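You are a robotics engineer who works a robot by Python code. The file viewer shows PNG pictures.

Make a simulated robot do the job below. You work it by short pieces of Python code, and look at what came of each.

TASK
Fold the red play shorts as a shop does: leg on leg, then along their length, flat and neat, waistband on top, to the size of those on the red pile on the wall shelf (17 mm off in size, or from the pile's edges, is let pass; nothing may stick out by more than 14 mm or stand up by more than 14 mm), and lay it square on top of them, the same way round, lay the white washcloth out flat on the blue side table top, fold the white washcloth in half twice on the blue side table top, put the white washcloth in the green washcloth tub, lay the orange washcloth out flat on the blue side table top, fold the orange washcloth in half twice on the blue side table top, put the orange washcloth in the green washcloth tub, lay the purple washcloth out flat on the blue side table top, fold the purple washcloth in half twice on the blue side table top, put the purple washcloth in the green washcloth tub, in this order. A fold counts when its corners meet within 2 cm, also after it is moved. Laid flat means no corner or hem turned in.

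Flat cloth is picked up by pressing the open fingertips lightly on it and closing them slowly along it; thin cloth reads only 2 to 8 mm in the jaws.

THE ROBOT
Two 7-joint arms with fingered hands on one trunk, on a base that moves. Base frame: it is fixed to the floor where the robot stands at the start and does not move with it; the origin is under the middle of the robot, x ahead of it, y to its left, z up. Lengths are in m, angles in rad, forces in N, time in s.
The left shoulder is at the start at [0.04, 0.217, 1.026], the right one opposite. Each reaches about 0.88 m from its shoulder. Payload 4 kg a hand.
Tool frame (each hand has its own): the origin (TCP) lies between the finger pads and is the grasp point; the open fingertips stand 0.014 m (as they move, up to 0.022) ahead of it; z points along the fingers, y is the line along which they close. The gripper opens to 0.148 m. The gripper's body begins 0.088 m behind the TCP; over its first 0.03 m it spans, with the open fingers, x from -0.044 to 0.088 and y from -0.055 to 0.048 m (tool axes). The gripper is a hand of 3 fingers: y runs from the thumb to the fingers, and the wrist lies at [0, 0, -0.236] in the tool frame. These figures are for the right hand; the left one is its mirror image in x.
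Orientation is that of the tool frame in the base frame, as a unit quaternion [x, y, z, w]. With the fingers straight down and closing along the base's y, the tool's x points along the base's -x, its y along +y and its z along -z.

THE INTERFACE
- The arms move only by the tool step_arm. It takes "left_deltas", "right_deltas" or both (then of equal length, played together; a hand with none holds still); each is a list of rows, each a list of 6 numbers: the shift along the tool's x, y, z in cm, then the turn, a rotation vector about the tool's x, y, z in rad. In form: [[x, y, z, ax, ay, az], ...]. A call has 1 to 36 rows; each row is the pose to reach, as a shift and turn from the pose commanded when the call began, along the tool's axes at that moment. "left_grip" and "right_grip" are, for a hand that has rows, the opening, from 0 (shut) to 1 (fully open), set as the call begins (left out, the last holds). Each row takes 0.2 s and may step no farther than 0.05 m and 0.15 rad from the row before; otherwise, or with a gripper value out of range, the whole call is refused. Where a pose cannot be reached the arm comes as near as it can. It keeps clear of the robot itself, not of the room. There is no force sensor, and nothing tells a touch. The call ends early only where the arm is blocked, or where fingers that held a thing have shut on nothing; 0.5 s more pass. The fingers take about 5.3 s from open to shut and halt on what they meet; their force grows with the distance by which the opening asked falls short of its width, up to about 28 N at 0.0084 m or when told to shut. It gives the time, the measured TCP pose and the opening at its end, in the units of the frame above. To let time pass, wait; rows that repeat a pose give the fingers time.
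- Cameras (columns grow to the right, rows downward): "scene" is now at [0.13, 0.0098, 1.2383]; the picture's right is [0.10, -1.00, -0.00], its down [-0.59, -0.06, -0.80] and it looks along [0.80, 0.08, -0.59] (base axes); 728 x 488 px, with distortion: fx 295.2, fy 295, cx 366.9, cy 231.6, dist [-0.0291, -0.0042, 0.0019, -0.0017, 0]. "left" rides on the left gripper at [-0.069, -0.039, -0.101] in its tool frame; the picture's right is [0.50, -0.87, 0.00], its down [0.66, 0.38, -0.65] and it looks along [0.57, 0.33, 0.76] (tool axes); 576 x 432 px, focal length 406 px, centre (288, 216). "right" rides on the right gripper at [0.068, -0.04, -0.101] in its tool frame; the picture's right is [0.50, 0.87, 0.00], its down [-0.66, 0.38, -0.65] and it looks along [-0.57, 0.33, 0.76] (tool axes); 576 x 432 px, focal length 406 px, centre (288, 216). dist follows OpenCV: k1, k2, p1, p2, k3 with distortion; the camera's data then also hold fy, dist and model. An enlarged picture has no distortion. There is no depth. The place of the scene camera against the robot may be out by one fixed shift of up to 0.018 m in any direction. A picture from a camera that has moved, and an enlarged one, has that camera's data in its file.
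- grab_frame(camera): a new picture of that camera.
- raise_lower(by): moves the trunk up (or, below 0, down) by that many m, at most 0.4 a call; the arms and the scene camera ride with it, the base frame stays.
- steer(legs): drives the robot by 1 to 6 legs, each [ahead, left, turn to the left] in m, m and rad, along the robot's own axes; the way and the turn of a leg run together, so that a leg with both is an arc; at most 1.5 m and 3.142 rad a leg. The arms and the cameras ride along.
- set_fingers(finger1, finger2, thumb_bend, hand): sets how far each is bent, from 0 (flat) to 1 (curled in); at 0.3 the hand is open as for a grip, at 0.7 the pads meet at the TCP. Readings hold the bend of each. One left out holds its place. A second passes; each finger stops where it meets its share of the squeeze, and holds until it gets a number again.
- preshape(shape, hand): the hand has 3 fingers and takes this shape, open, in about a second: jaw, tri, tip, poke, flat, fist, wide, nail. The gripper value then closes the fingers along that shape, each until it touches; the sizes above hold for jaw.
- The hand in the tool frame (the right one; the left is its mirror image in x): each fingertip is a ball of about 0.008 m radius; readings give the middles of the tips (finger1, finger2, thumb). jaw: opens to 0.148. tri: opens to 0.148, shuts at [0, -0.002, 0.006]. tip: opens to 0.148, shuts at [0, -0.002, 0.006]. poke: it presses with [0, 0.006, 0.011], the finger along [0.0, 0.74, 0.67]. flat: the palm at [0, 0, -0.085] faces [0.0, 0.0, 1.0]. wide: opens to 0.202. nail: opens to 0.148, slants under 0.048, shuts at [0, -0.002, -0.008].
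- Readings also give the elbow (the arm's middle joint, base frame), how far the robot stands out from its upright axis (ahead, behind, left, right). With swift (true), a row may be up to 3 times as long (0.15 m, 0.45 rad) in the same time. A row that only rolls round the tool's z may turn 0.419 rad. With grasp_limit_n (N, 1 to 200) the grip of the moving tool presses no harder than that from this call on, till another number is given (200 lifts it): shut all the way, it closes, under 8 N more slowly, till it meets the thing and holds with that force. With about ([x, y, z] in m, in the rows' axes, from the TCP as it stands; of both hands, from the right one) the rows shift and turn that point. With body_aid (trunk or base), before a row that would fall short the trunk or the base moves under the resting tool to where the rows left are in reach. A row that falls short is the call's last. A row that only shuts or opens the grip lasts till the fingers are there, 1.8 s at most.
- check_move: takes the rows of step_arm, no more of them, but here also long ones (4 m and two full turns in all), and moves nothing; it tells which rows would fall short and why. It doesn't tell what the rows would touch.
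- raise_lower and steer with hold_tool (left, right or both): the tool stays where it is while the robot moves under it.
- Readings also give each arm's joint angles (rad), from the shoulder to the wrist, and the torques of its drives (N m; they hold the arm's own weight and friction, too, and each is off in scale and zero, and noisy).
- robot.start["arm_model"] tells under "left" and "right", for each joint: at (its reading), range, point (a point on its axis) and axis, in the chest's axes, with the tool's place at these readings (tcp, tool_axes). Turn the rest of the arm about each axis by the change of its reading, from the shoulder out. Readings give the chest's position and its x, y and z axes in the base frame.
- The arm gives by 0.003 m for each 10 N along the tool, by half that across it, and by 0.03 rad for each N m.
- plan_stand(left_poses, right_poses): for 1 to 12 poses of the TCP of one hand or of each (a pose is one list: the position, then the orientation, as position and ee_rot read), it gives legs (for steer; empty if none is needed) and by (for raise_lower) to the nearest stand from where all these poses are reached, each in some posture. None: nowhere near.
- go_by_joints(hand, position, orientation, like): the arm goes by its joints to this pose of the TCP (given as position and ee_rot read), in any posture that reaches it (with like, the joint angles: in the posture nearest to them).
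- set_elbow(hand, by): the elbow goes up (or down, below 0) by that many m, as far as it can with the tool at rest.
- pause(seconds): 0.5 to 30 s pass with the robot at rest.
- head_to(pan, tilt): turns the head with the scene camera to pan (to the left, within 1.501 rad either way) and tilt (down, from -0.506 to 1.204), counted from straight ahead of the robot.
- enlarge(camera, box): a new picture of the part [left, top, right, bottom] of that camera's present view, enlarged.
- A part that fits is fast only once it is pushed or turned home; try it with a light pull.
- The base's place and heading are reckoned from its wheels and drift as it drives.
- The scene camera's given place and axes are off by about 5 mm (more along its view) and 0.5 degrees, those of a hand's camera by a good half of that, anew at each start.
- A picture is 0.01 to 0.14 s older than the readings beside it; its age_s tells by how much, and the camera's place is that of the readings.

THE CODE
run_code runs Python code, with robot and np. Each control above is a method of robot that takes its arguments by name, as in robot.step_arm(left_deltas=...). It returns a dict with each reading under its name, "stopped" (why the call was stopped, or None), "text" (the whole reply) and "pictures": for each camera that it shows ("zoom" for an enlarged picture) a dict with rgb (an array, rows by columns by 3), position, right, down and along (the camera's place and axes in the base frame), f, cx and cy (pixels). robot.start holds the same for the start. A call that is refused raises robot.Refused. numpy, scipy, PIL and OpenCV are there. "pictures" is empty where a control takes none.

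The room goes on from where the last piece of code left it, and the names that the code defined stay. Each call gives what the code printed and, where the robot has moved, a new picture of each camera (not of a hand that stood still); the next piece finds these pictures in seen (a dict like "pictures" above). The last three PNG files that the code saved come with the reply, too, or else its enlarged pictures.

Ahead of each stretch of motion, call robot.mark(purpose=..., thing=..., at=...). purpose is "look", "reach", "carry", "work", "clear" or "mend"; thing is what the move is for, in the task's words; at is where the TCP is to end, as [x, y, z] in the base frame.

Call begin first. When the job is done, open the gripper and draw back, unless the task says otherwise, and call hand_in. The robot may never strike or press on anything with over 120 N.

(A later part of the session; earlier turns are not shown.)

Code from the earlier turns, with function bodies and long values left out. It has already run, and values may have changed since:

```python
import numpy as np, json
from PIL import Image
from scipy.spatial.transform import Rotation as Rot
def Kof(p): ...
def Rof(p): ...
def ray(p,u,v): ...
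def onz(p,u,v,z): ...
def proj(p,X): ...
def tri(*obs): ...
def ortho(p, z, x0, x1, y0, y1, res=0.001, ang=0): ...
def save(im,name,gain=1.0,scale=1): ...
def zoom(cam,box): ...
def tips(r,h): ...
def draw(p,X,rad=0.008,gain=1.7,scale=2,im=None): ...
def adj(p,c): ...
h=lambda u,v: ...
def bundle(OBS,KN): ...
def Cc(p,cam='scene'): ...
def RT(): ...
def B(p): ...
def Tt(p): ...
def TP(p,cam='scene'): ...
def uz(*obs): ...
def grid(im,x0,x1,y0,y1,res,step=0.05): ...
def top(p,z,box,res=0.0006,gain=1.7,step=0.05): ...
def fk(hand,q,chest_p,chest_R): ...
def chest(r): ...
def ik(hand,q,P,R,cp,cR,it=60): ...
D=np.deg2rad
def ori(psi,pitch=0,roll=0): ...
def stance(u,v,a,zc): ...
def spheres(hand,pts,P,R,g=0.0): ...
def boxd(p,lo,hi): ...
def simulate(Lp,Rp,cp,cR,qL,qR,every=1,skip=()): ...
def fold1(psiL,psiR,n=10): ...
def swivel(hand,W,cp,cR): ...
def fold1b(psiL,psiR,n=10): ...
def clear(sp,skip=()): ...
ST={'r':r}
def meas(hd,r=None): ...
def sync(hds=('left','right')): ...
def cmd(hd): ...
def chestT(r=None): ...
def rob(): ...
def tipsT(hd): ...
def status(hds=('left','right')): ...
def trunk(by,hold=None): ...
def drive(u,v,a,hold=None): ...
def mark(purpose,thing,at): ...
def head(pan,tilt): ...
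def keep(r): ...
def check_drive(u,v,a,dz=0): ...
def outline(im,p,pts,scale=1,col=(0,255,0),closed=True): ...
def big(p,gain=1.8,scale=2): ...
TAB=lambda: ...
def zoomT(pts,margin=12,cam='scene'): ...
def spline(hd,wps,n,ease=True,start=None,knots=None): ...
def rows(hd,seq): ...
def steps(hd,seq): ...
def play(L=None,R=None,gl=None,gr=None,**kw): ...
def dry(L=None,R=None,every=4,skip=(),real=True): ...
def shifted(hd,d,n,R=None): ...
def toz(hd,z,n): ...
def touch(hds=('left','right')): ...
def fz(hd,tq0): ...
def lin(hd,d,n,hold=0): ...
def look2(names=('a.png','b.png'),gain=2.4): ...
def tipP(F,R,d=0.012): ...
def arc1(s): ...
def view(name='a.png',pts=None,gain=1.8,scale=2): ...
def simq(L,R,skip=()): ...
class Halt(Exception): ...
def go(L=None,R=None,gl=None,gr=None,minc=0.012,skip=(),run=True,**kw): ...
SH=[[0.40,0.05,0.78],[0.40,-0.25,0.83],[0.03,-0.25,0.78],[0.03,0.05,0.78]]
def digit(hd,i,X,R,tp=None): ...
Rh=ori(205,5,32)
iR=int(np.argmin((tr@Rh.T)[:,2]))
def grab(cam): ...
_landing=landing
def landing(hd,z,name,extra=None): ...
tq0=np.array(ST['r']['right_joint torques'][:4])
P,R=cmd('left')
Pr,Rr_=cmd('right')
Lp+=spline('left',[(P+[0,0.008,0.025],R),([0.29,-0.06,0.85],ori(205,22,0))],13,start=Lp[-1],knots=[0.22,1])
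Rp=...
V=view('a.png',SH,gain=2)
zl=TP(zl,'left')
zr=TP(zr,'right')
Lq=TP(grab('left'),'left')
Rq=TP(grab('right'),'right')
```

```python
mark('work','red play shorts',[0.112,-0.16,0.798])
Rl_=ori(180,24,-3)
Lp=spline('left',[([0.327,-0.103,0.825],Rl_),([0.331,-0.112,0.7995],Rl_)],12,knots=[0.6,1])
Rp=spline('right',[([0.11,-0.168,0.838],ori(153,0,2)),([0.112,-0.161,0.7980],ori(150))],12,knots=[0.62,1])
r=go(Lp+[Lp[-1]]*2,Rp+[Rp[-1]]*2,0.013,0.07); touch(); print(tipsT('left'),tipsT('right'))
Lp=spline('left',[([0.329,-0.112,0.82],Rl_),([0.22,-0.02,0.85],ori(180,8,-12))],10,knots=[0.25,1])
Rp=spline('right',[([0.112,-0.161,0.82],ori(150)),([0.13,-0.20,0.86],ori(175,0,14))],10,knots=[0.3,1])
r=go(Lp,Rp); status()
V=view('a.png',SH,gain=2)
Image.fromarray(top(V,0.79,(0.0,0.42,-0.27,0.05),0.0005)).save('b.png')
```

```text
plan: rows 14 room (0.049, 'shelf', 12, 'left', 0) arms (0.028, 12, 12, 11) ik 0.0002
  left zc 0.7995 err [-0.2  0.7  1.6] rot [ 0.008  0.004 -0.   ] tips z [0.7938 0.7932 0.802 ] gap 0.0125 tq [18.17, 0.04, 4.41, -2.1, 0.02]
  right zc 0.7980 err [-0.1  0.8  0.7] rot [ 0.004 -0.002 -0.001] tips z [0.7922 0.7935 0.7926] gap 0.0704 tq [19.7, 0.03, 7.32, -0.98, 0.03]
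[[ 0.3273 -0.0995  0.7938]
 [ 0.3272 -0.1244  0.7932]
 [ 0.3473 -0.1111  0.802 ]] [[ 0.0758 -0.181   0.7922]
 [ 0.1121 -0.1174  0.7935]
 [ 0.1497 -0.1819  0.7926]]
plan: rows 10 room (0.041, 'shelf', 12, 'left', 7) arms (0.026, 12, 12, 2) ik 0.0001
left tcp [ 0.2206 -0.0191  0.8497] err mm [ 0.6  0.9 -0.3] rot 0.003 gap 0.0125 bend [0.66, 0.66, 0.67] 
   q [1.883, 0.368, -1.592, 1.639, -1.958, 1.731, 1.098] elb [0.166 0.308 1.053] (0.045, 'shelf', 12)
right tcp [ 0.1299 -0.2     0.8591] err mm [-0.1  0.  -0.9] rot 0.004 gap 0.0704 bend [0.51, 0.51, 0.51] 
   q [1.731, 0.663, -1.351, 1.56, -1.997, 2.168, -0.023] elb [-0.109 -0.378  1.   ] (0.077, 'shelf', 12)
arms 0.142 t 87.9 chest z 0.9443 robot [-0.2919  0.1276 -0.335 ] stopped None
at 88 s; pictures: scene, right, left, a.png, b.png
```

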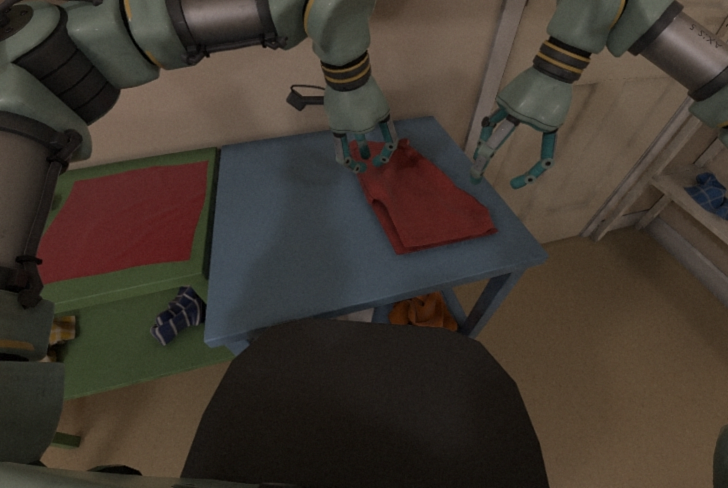

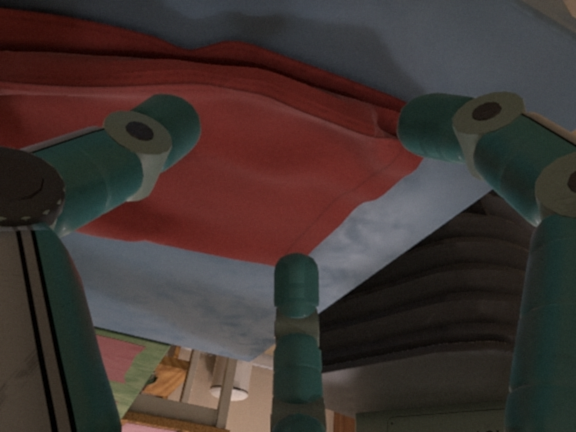

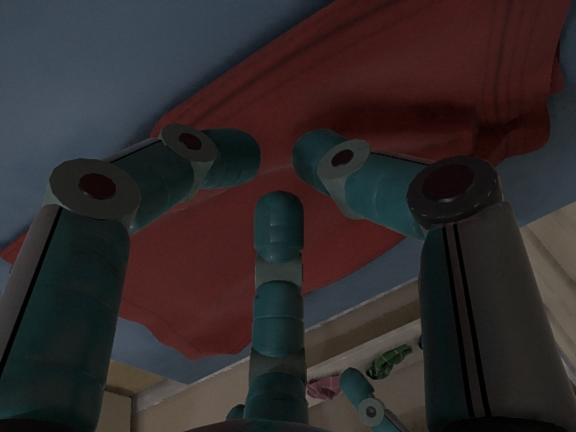

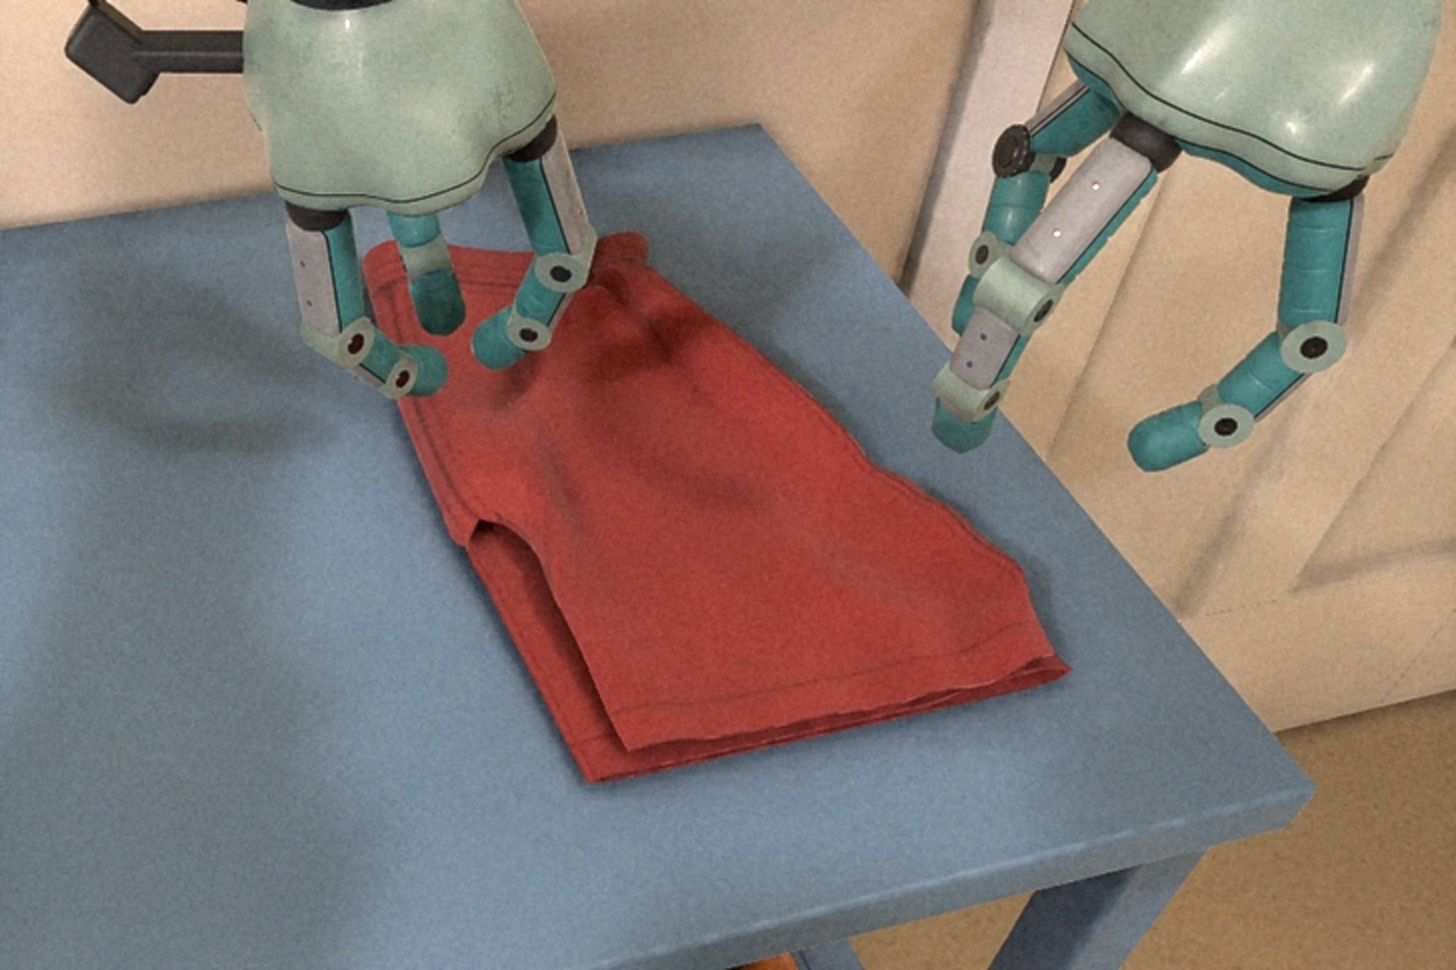

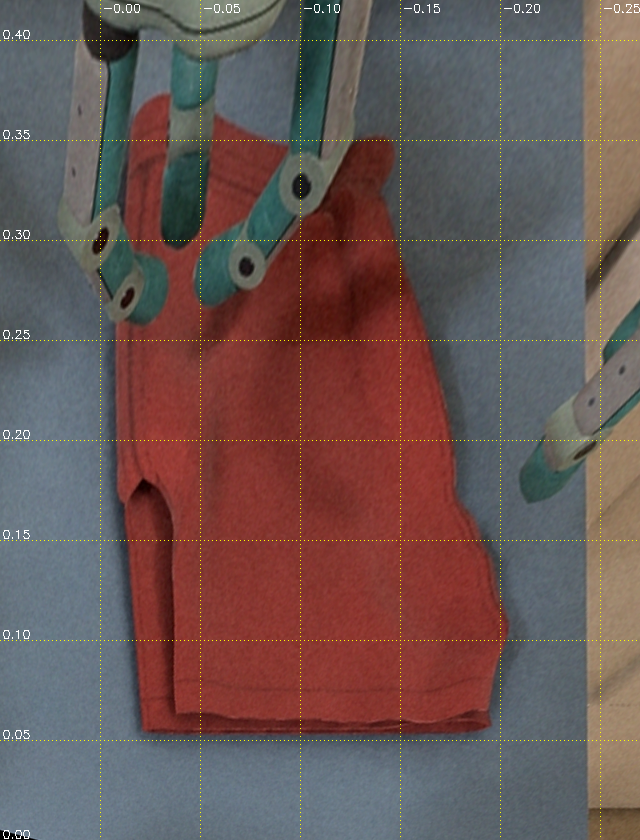

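```python
mark('reach','red play shorts',[0.15,-0.157,0.80])
def fingers(hd,f1=None,f2=None,th=None):
    a={k:float(v) for k,v in dict(finger1=f1,finger2=f2,thumb_bend=th).items() if v is not None}
    return keep(robot.set_fingers(hand=hd,**a))
try:
    r=fingers('both',0.685,0.685,0.44)
except robot.Refused as e:
    print('refused',e)
    for hd in('left','right'): r=fingers(hd,0.685,0.685,0.44)
for hd in('left','right'): print(hd,ST['r'][hd+'_fingertips'],ST['r'][hd+'_bend'],ST['r'][hd+'_finger_gap'],ST['r'][hd+'_shape'])
print(r['time'])
```

```text
refused name a hand and at least one of finger1, finger2, thumb_bend, and nothing else
left [[-0.0102, 0.0068, 0.0057], [0.0095, 0.0056, 0.0065], [-0.0001, -0.0558, 0.0057]] [0.68, 0.68, 0.45] 0.0473 fingers
right [[0.0116, 0.0062, 0.0057], [-0.0094, 0.0065, 0.0065], [0.0006, -0.0558, 0.006]] [0.68, 0.68, 0.45] 0.0477 fingers
90.1
at 90 s; pictures: scene, right, left
```

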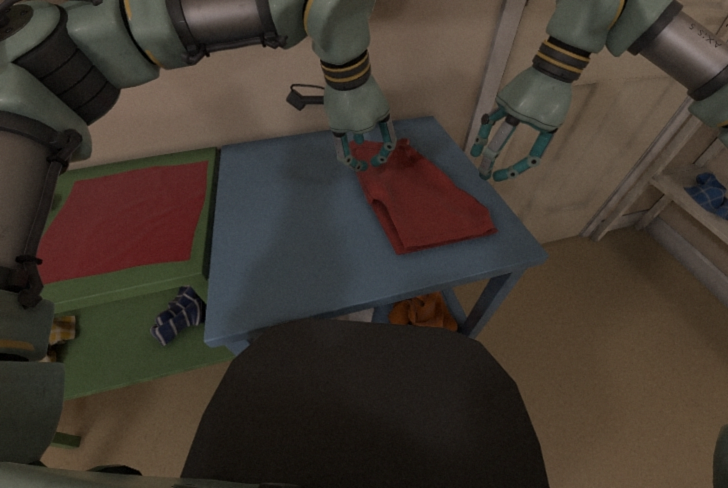

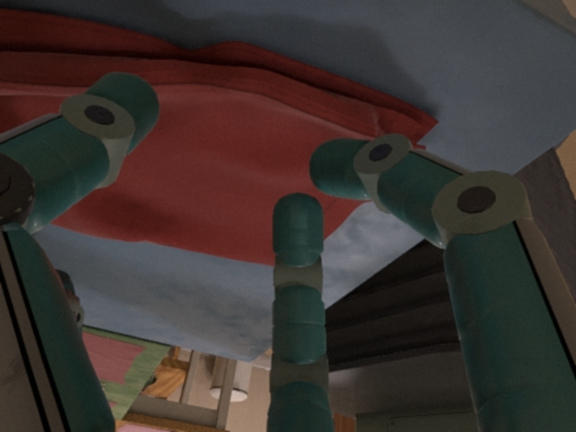

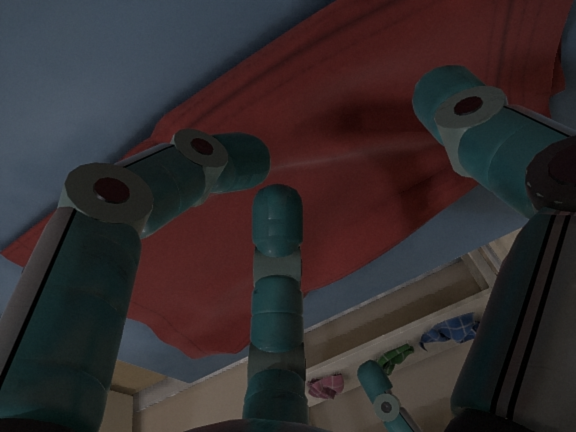

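```python
def ori2(psi,roll=0,pitch=0):
    return Rot.from_rotvec([0,-D(pitch),0]).as_matrix()@ori(psi,0,roll)
VL,VR=-0.046,-0.156
def pair(u,z,pitch=0,dv=0,sp=7,d=0.006):
    return tipP([u,VL+dv,z],ori2(180,-sp,pitch),d),tipP([u,VR+dv,z],ori2(180,sp,pitch),d)
a,b=pair(0.150,0.818); a2,b2=pair(0.150,0.7925)
Lp=spline('left',[a],9); Rp=spline('right',[b],9)
go(Lp+[a2],Rp+[b2],run=False)
r=go(Lp,Rp); status(); print(tipsT('left'),tipsT('right'))
landing('left',0.79,'a.png'); landing('right',0.79,'b.png')
```

```text
plan: rows 10 room (0.046, 'shelf', 12, 'left', 0) arms (0.038, 15, 15, 8) ik 0.0002
plan: rows 9 room (0.046, 'shelf', 12, 'left', 0) arms (0.038, 15, 15, 8) ik 0.0002
left tcp [ 0.1503 -0.0438  0.8239] err mm [ 0.3  1.5 -0.1] rot 0.004 gap 0.0473 bend [0.68, 0.68, 0.45] 
   q [1.841, 0.253, -1.58, 1.655, -1.885, 1.792, 1.185] elb [0.166 0.265 1.042] (0.082, 'shelf', 4)
right tcp [ 0.15   -0.1558  0.8234] err mm [ 0.   0.9 -0.6] rot 0.005 gap 0.0477 bend [0.68, 0.68, 0.45] 
   q [1.691, 0.527, -1.388, 1.597, -2.112, 2.143, 0.031] elb [-0.07  -0.345  0.991] (0.083, 'shelf', 12)
arms 0.039 t 92.4 chest z 0.9455 robot [-0.2919  0.1276 -0.335 ] stopped None
[[ 0.1435 -0.0344  0.817 ]
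 [ 0.1447 -0.054   0.8186]
 [ 0.2061 -0.0444  0.818 ]] [[ 0.1445 -0.1653  0.8164]
 [ 0.1435 -0.1457  0.8181]
 [ 0.2058 -0.1557  0.8171]]
at 92 s; pictures: scene, right, left, a.png, b.png
```

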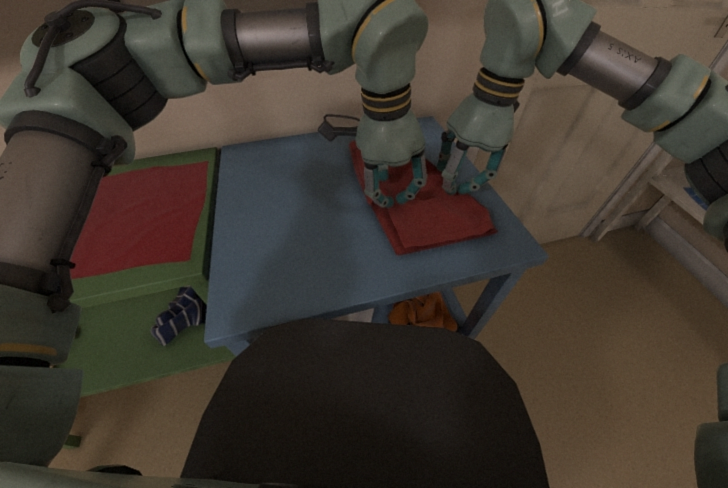

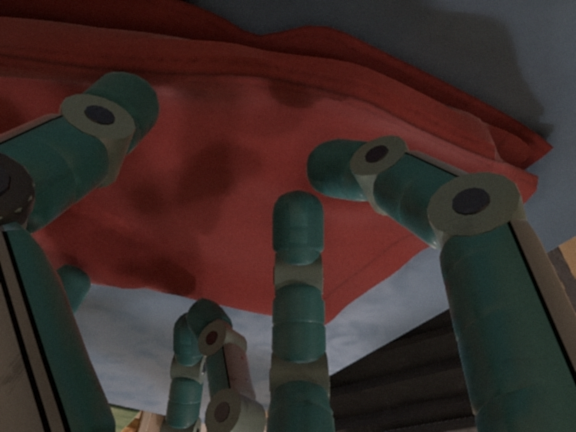

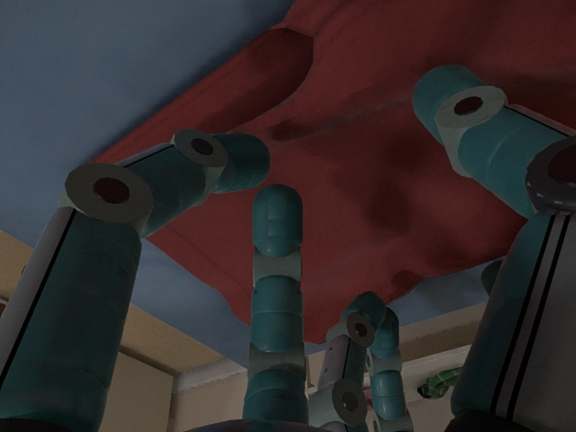

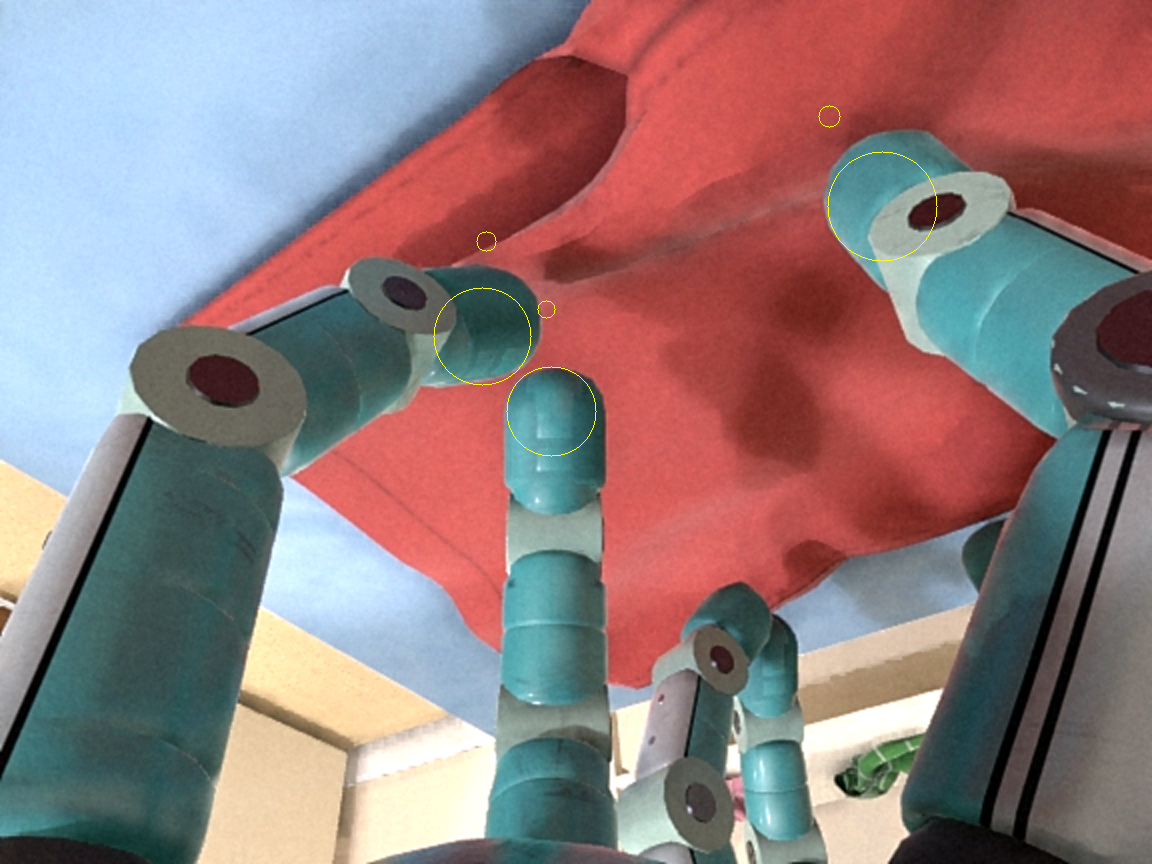

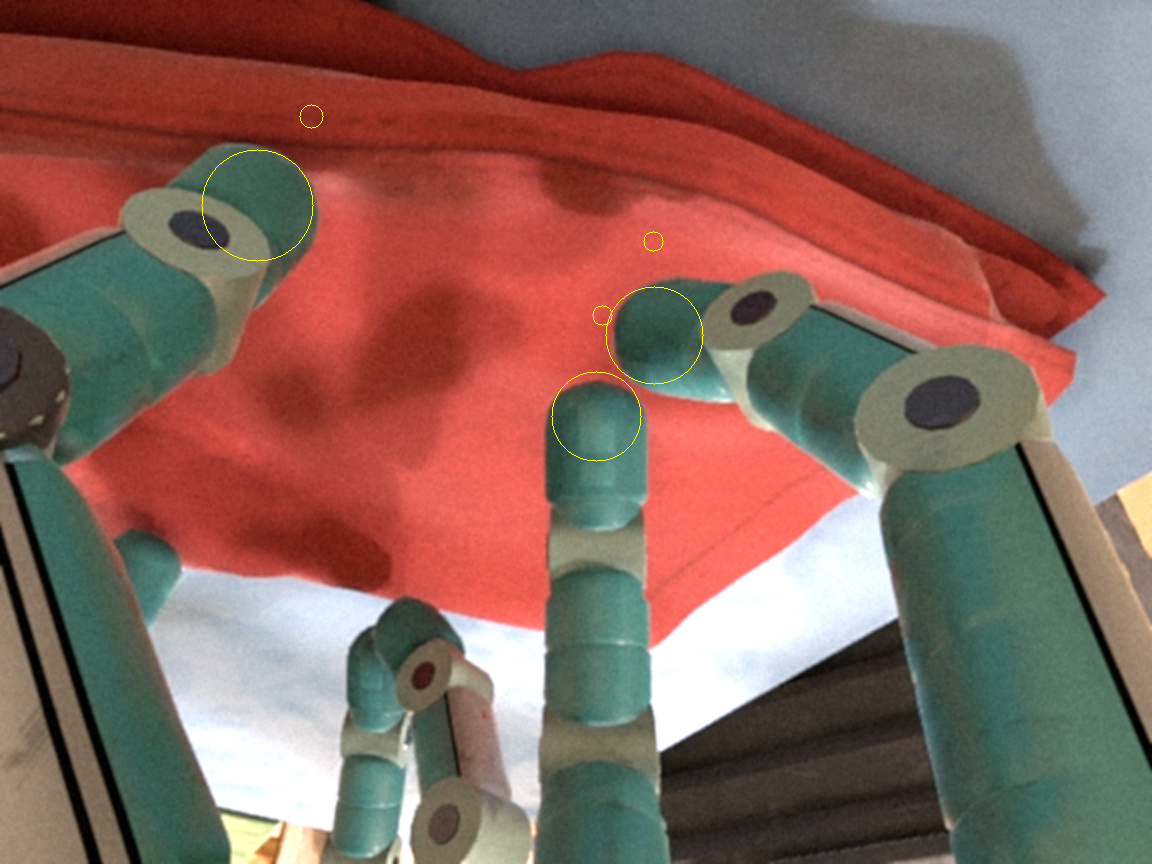

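```python
VL,VR=-0.046,-0.148
TQ={hd:np.array(ST['r'][hd+'_joint torques'][:4]) for hd in('left','right')}
a,b=pair(0.150,0.803,sp=8); a2,b2=pair(0.150,0.7905,sp=8)
r=go(spline('left',[a,a2],7,knots=[0.5,1]),spline('right',[b,b2],7,knots=[0.5,1])); touch()
print({hd:fz(hd,TQ[hd]) for hd in TQ})
```

```text
plan: rows 7 room (0.075, 'top', 15, 'left', 6) arms (0.034, 15, 15, 2) ik 0.0001
  left zc 0.7964 err [-0.4  1.6  1.9] rot [ 0.003  0.002 -0.007] tips z [0.7906 0.7932 0.7925] gap 0.0469 tq [16.09, 0.06, 5.68, -1.08, -0.06]
  right zc 0.7964 err [-0.1  0.5  1.6] rot [-0.001 -0.001 -0.001] tips z [0.7916 0.7929 0.792 ] gap 0.0473 tq [19.58, -0.57, 7.39, -0.29, 0.26]
{'left': 4.209550706307124, 'right': 5.503549213650365}
at 94 s; pictures: scene, right, left
```

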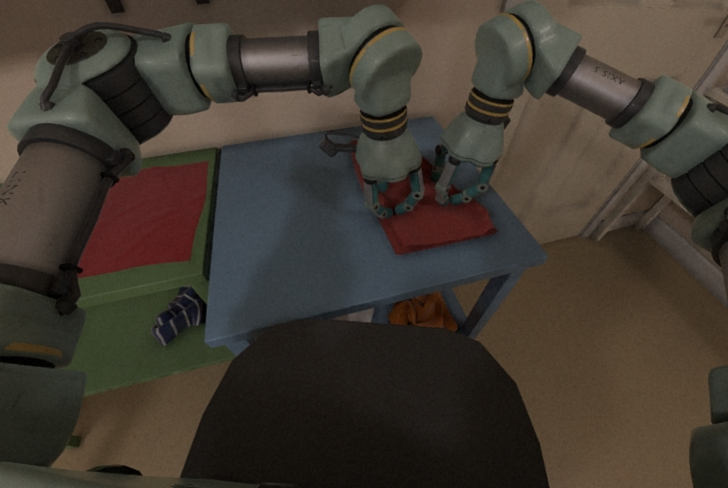

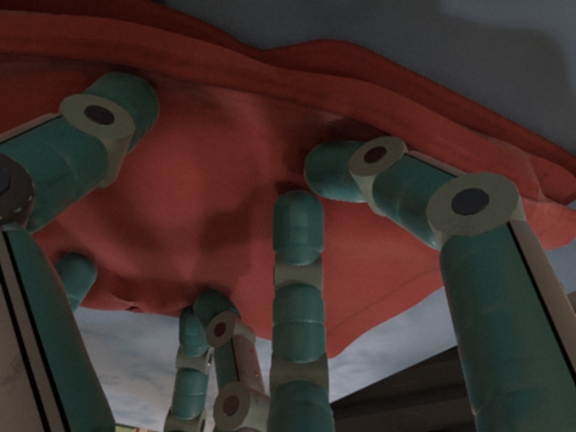

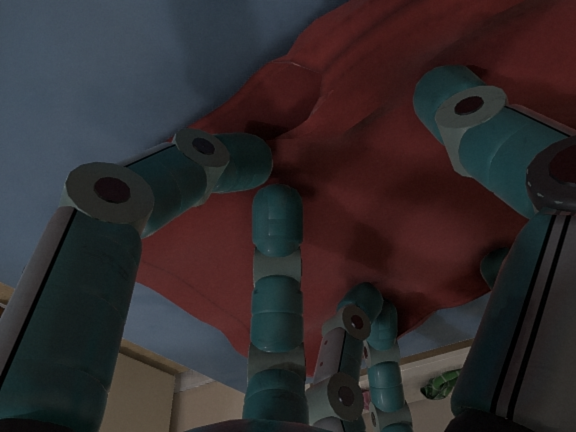

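```python
mark('work','red play shorts',[0.15,-0.148,0.797])
fingers('left',th=0.53); r=fingers('right',th=0.58)
for hd in('left','right'): print(hd,ST['r'][hd+'_fingertips'],ST['r'][hd+'_bend'])
touch()
def both(name='a.png',gain=2.4,scale=1.5): save(np.concatenate([big(grab(hd),gain,scale) for hd in('left','right')],1),name)
both()
```

```text
left [[-0.0087, 0.0051, 0.0066], [0.0095, 0.0056, 0.0065], [-0.0001, -0.0394, 0.0062]] [0.69, 0.68, 0.53]
right [[0.0086, 0.0058, 0.006], [-0.0094, 0.0065, 0.0065], [0.0005, -0.0349, 0.0065]] [0.69, 0.68, 0.57]
  left zc 0.7964 err [-0.1  1.8  1.7] rot [ 0.003  0.002 -0.007] tips z [0.7904 0.793  0.7919] gap 0.0315 tq [16.28, -0.28, 5.59, -1.34, -0.01]
  right zc 0.7964 err [0.5 0.7 1.7] rot [-0.001 -0.004  0.   ] tips z [0.7909 0.7929 0.7917] gap 0.0257 tq [19.52, 0.32, 6.64, 0.48, 0.48]
at 96 s; pictures: scene, right, left, a.png
```

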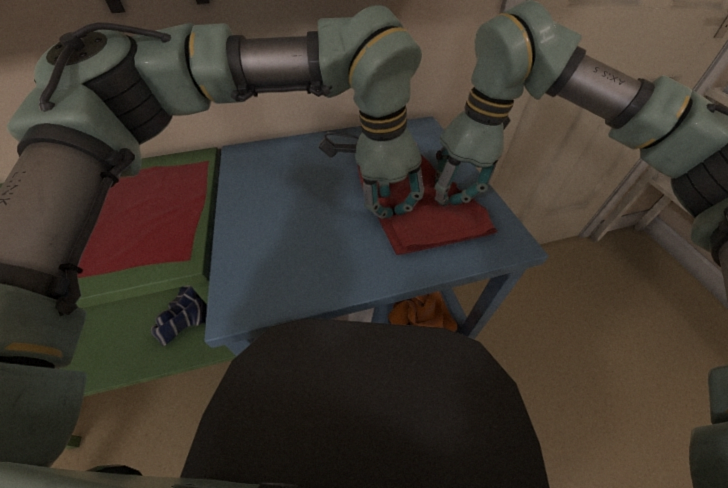

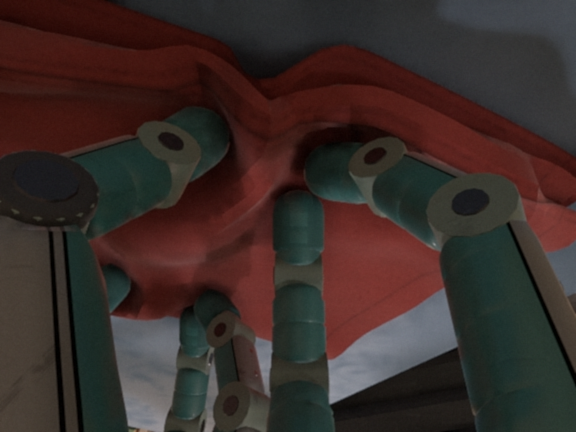

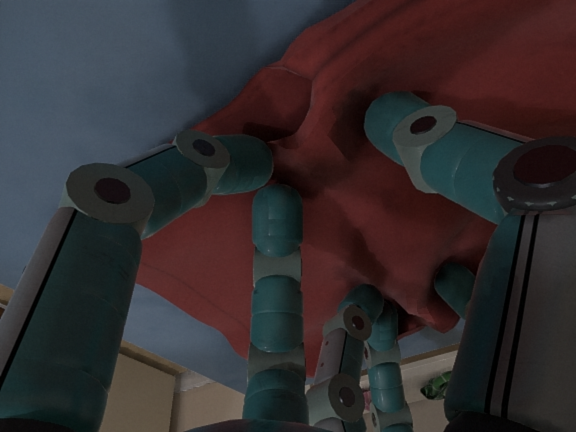

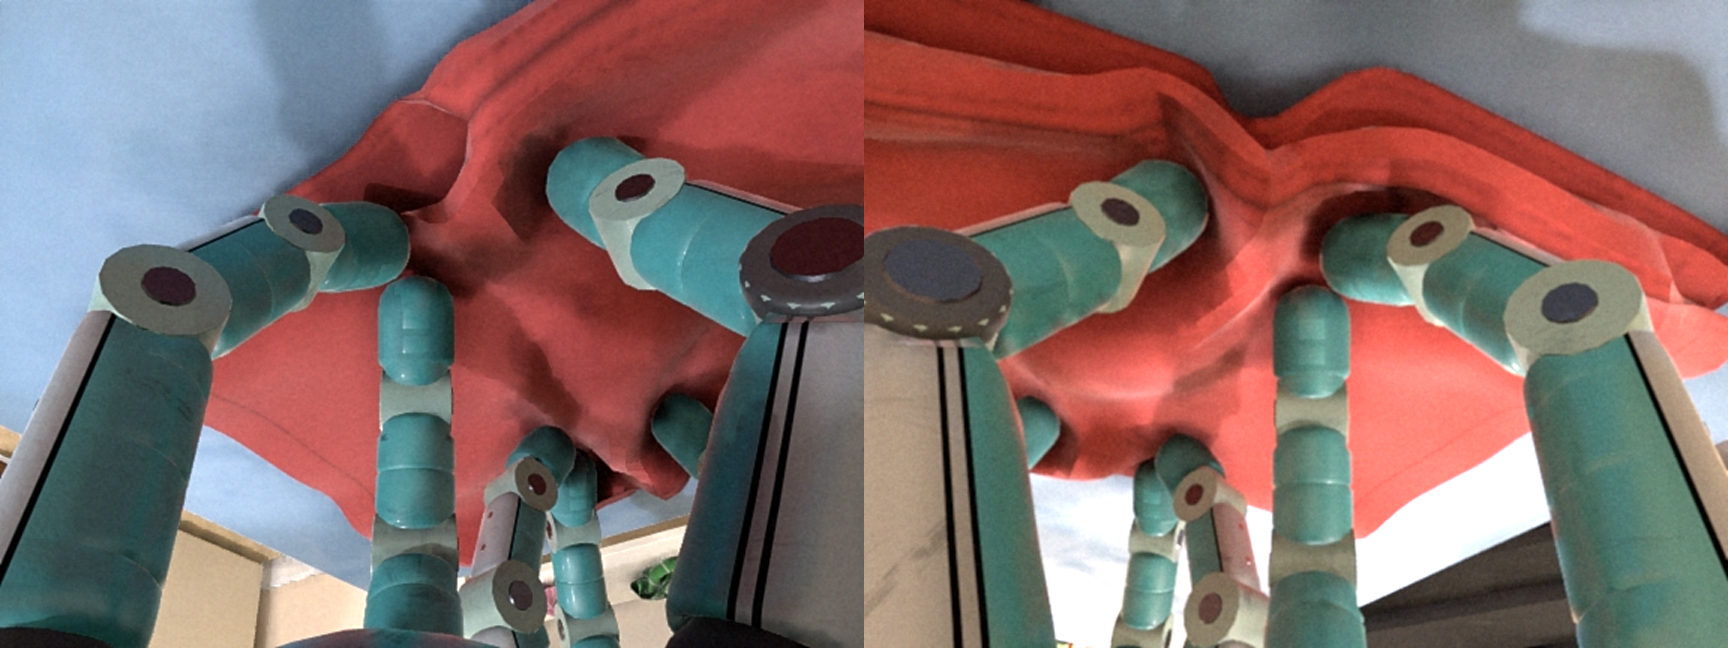

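```python
fingers('left',th=0.62); fingers('right',0.71,0.71,0.73); r=fingers('left',0.71,0.71,0.73)
for hd in('left','right'): print(hd,ST['r'][hd+'_fingertips'],ST['r'][hd+'_bend'])
touch(); both(); print(r['text'][-500:])
V=view('b.png',SH,gain=2)
```

```text
left [[-0.0077, 0.0059, 0.0057], [0.0078, 0.0069, 0.0059], [0.0001, -0.013, 0.0075]] [0.69, 0.69, 0.69]
right [[0.0061, 0.0069, 0.0058], [-0.0055, 0.0072, 0.0061], [0.0004, -0.0131, 0.0072]] [0.7, 0.69, 0.69]
  left zc 0.7964 err [1.1 1.  2.9] rot [ 0.    -0.001 -0.007] tips z [0.7926 0.7945 0.7919] gap 0.0059 tq [14.94, -0.71, 5.0, -0.54, 0.67]
  right zc 0.7964 err [0.9 0.9 2.5] rot [-0.001 -0.004  0.   ] tips z [0.7923 0.7936 0.7918] gap 0.0055 tq [18.9, -0.05, 5.71, 0.24, 0.51]
072, 0.0061], [0.0004, -0.0131, 0.0072]]
right_joint angles: [1.63, 0.529, -1.372, 1.627, -2.124, 2.091, 0.079]
right_joint torques: [18.9, -0.05, 5.71, 0.24, 0.51, 0.3, -0.09]
right_elbow: [0.244, -0.263, 0.972]
trunk travel left (down, up): [-0.116, 0.39]
robot x, y, heading: [0.1272, 0.2475, -0.55]
stands out: [0.6, 0.28, 0.34, 0.45]
chest position: [0.1301, 0.2481, 0.9456]
chest axes: [[0.8517, -0.524, -0.0043], [0.5241, 0.8517, 0.0002], [0.0035, -0.0024, 1.0]]
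head pan, tilt: [0.082, 0.852]
at 99 s; pictures: scene, right, left, a.png, b.png
```

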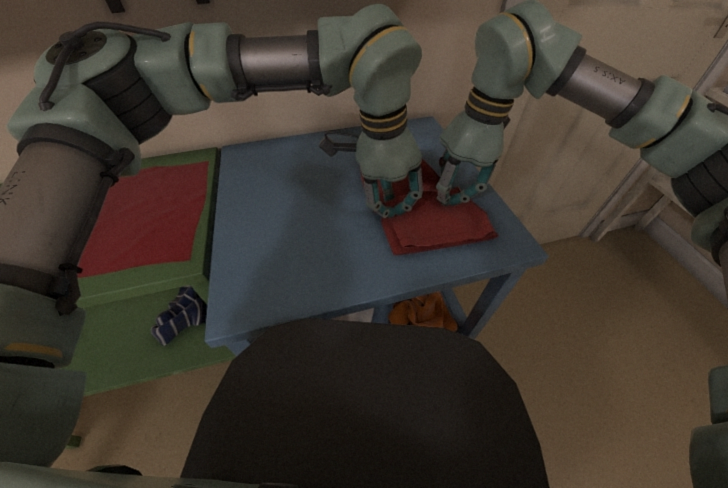

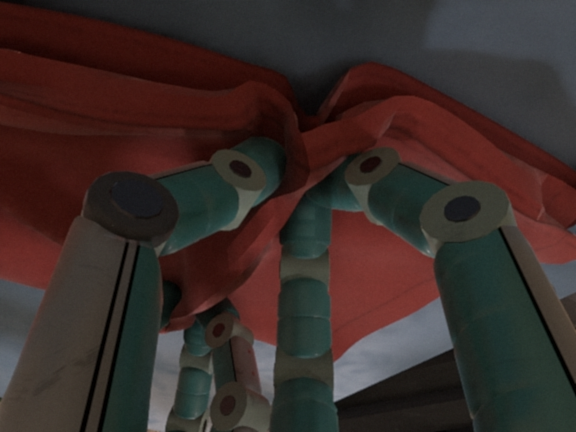

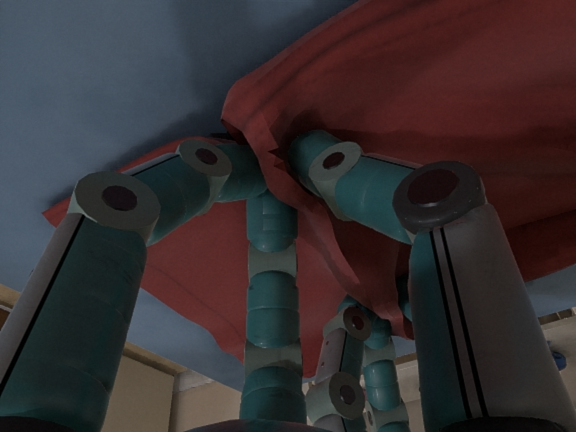

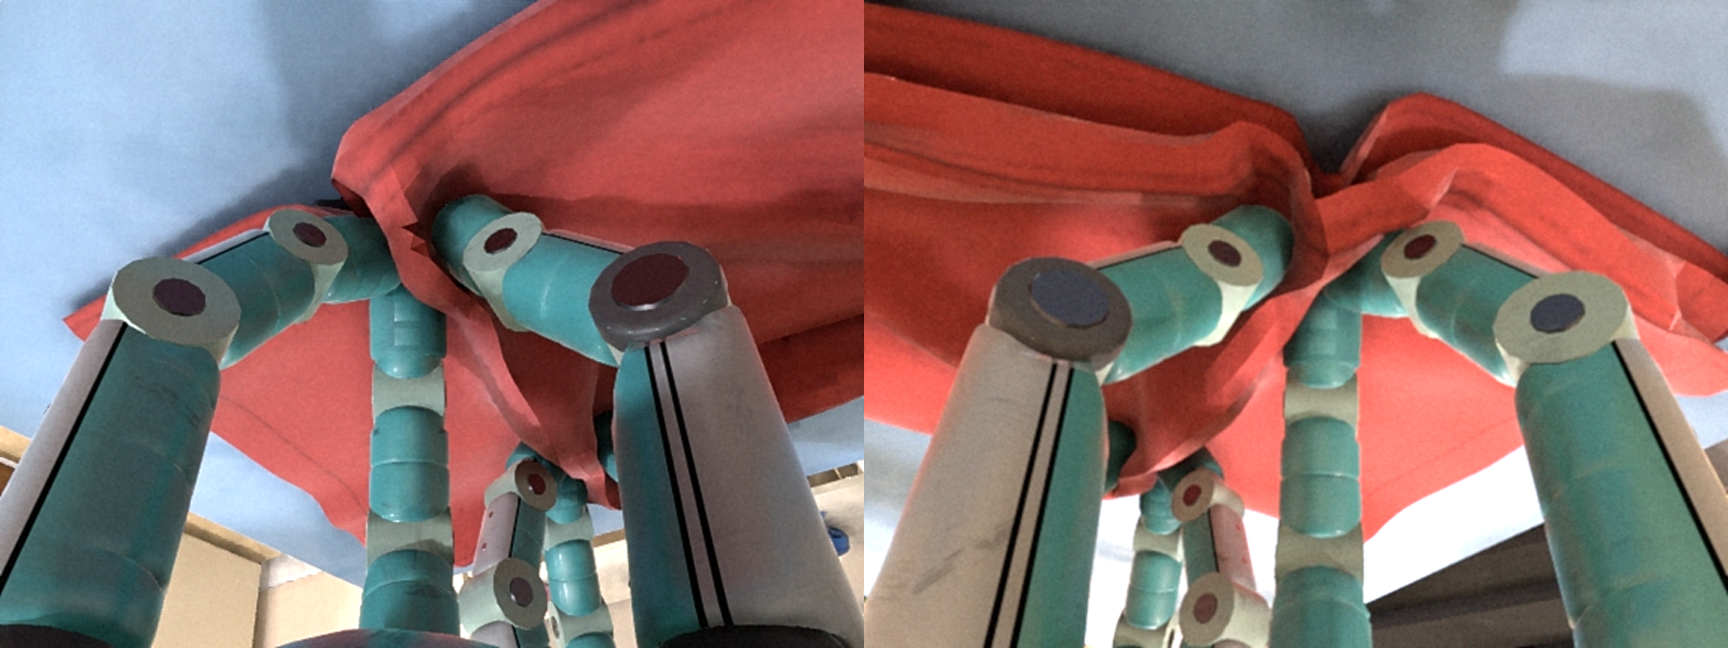

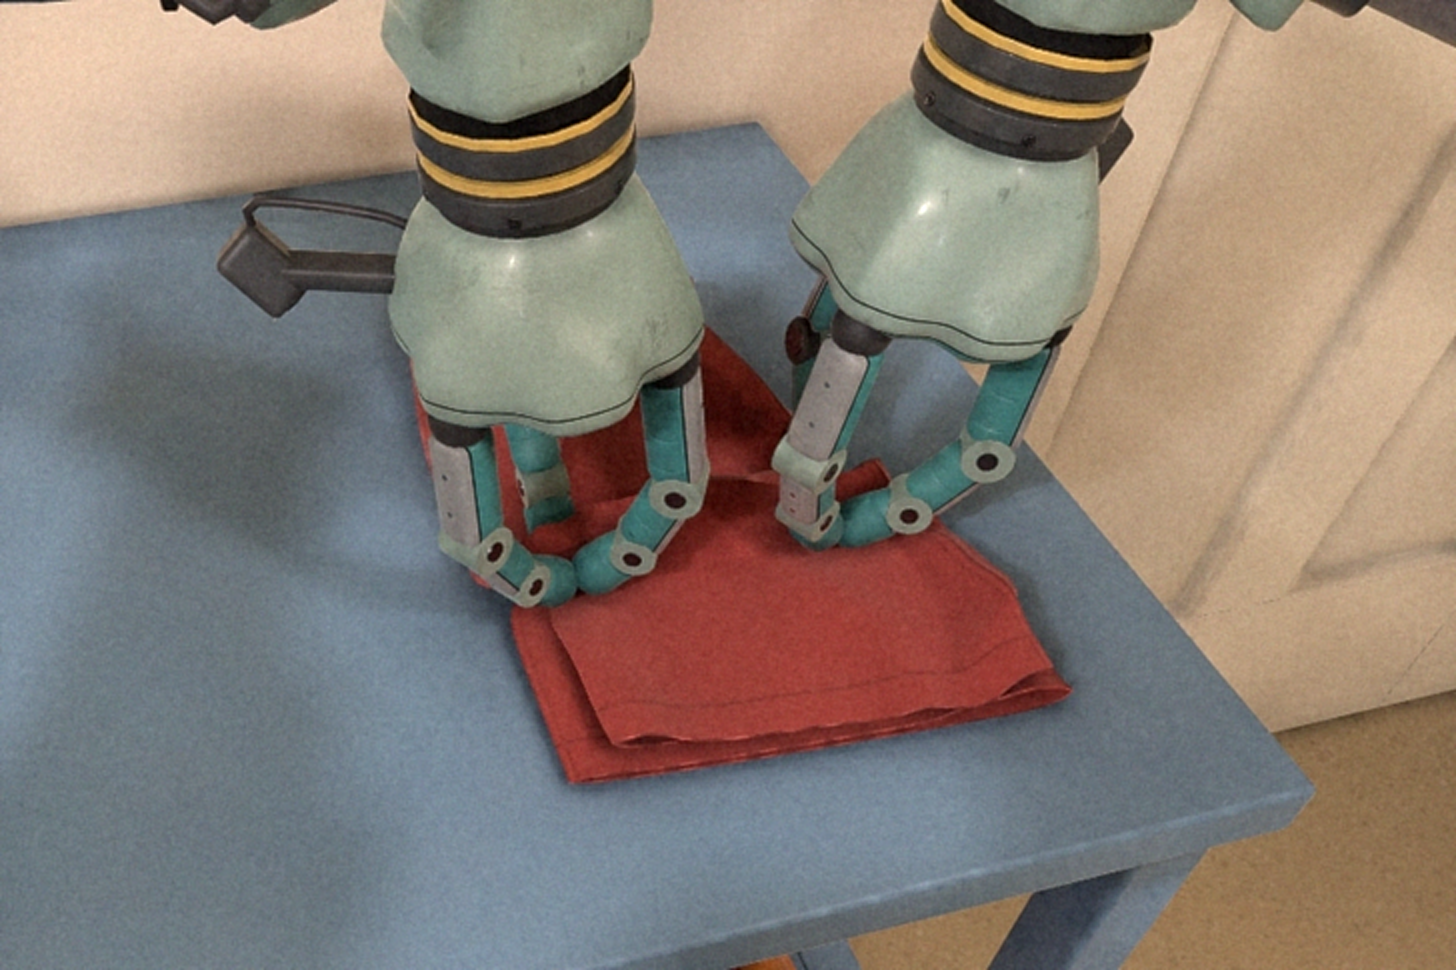

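```python
mark('work','red play shorts',[0.12,-0.148,0.99])
a,b=pair(0.147,0.865,pitch=4,sp=8)
r=go(spline('left',[a],8),spline('right',[b],8)); status(); both()
V=view('b.png',SH+[[0.15,-0.1,0.9]],gain=2)
```

```text
plan: rows 8 room (0.061, 'shelf', 4, 'left', 7) arms (0.034, 15, 15, 0) ik 0.0002
left tcp [ 0.1475 -0.0443  0.8707] err mm [ 0.9  0.8 -0.2] rot 0.008 gap 0.0044 bend [0.69, 0.68, 0.7] 
   q [1.941, 0.246, -1.559, 1.665, -1.878, 1.833, 1.18] elb [0.154 0.266 1.077] (0.06, 'shelf', 4)
right tcp [ 0.1471 -0.1485  0.8701] err mm [ 0.5  0.3 -0.8] rot 0.004 gap 0.0048 bend [0.69, 0.69, 0.69] 
   q [1.763, 0.541, -1.344, 1.628, -2.08, 2.15, 0.061] elb [-0.078 -0.348  1.015] (0.068, 'shelf', 12)
arms 0.034 t 100.9 chest z 0.9455 robot [-0.2918  0.1276 -0.335 ] stopped None
at 101 s; pictures: scene, right, left, a.png, b.png
```

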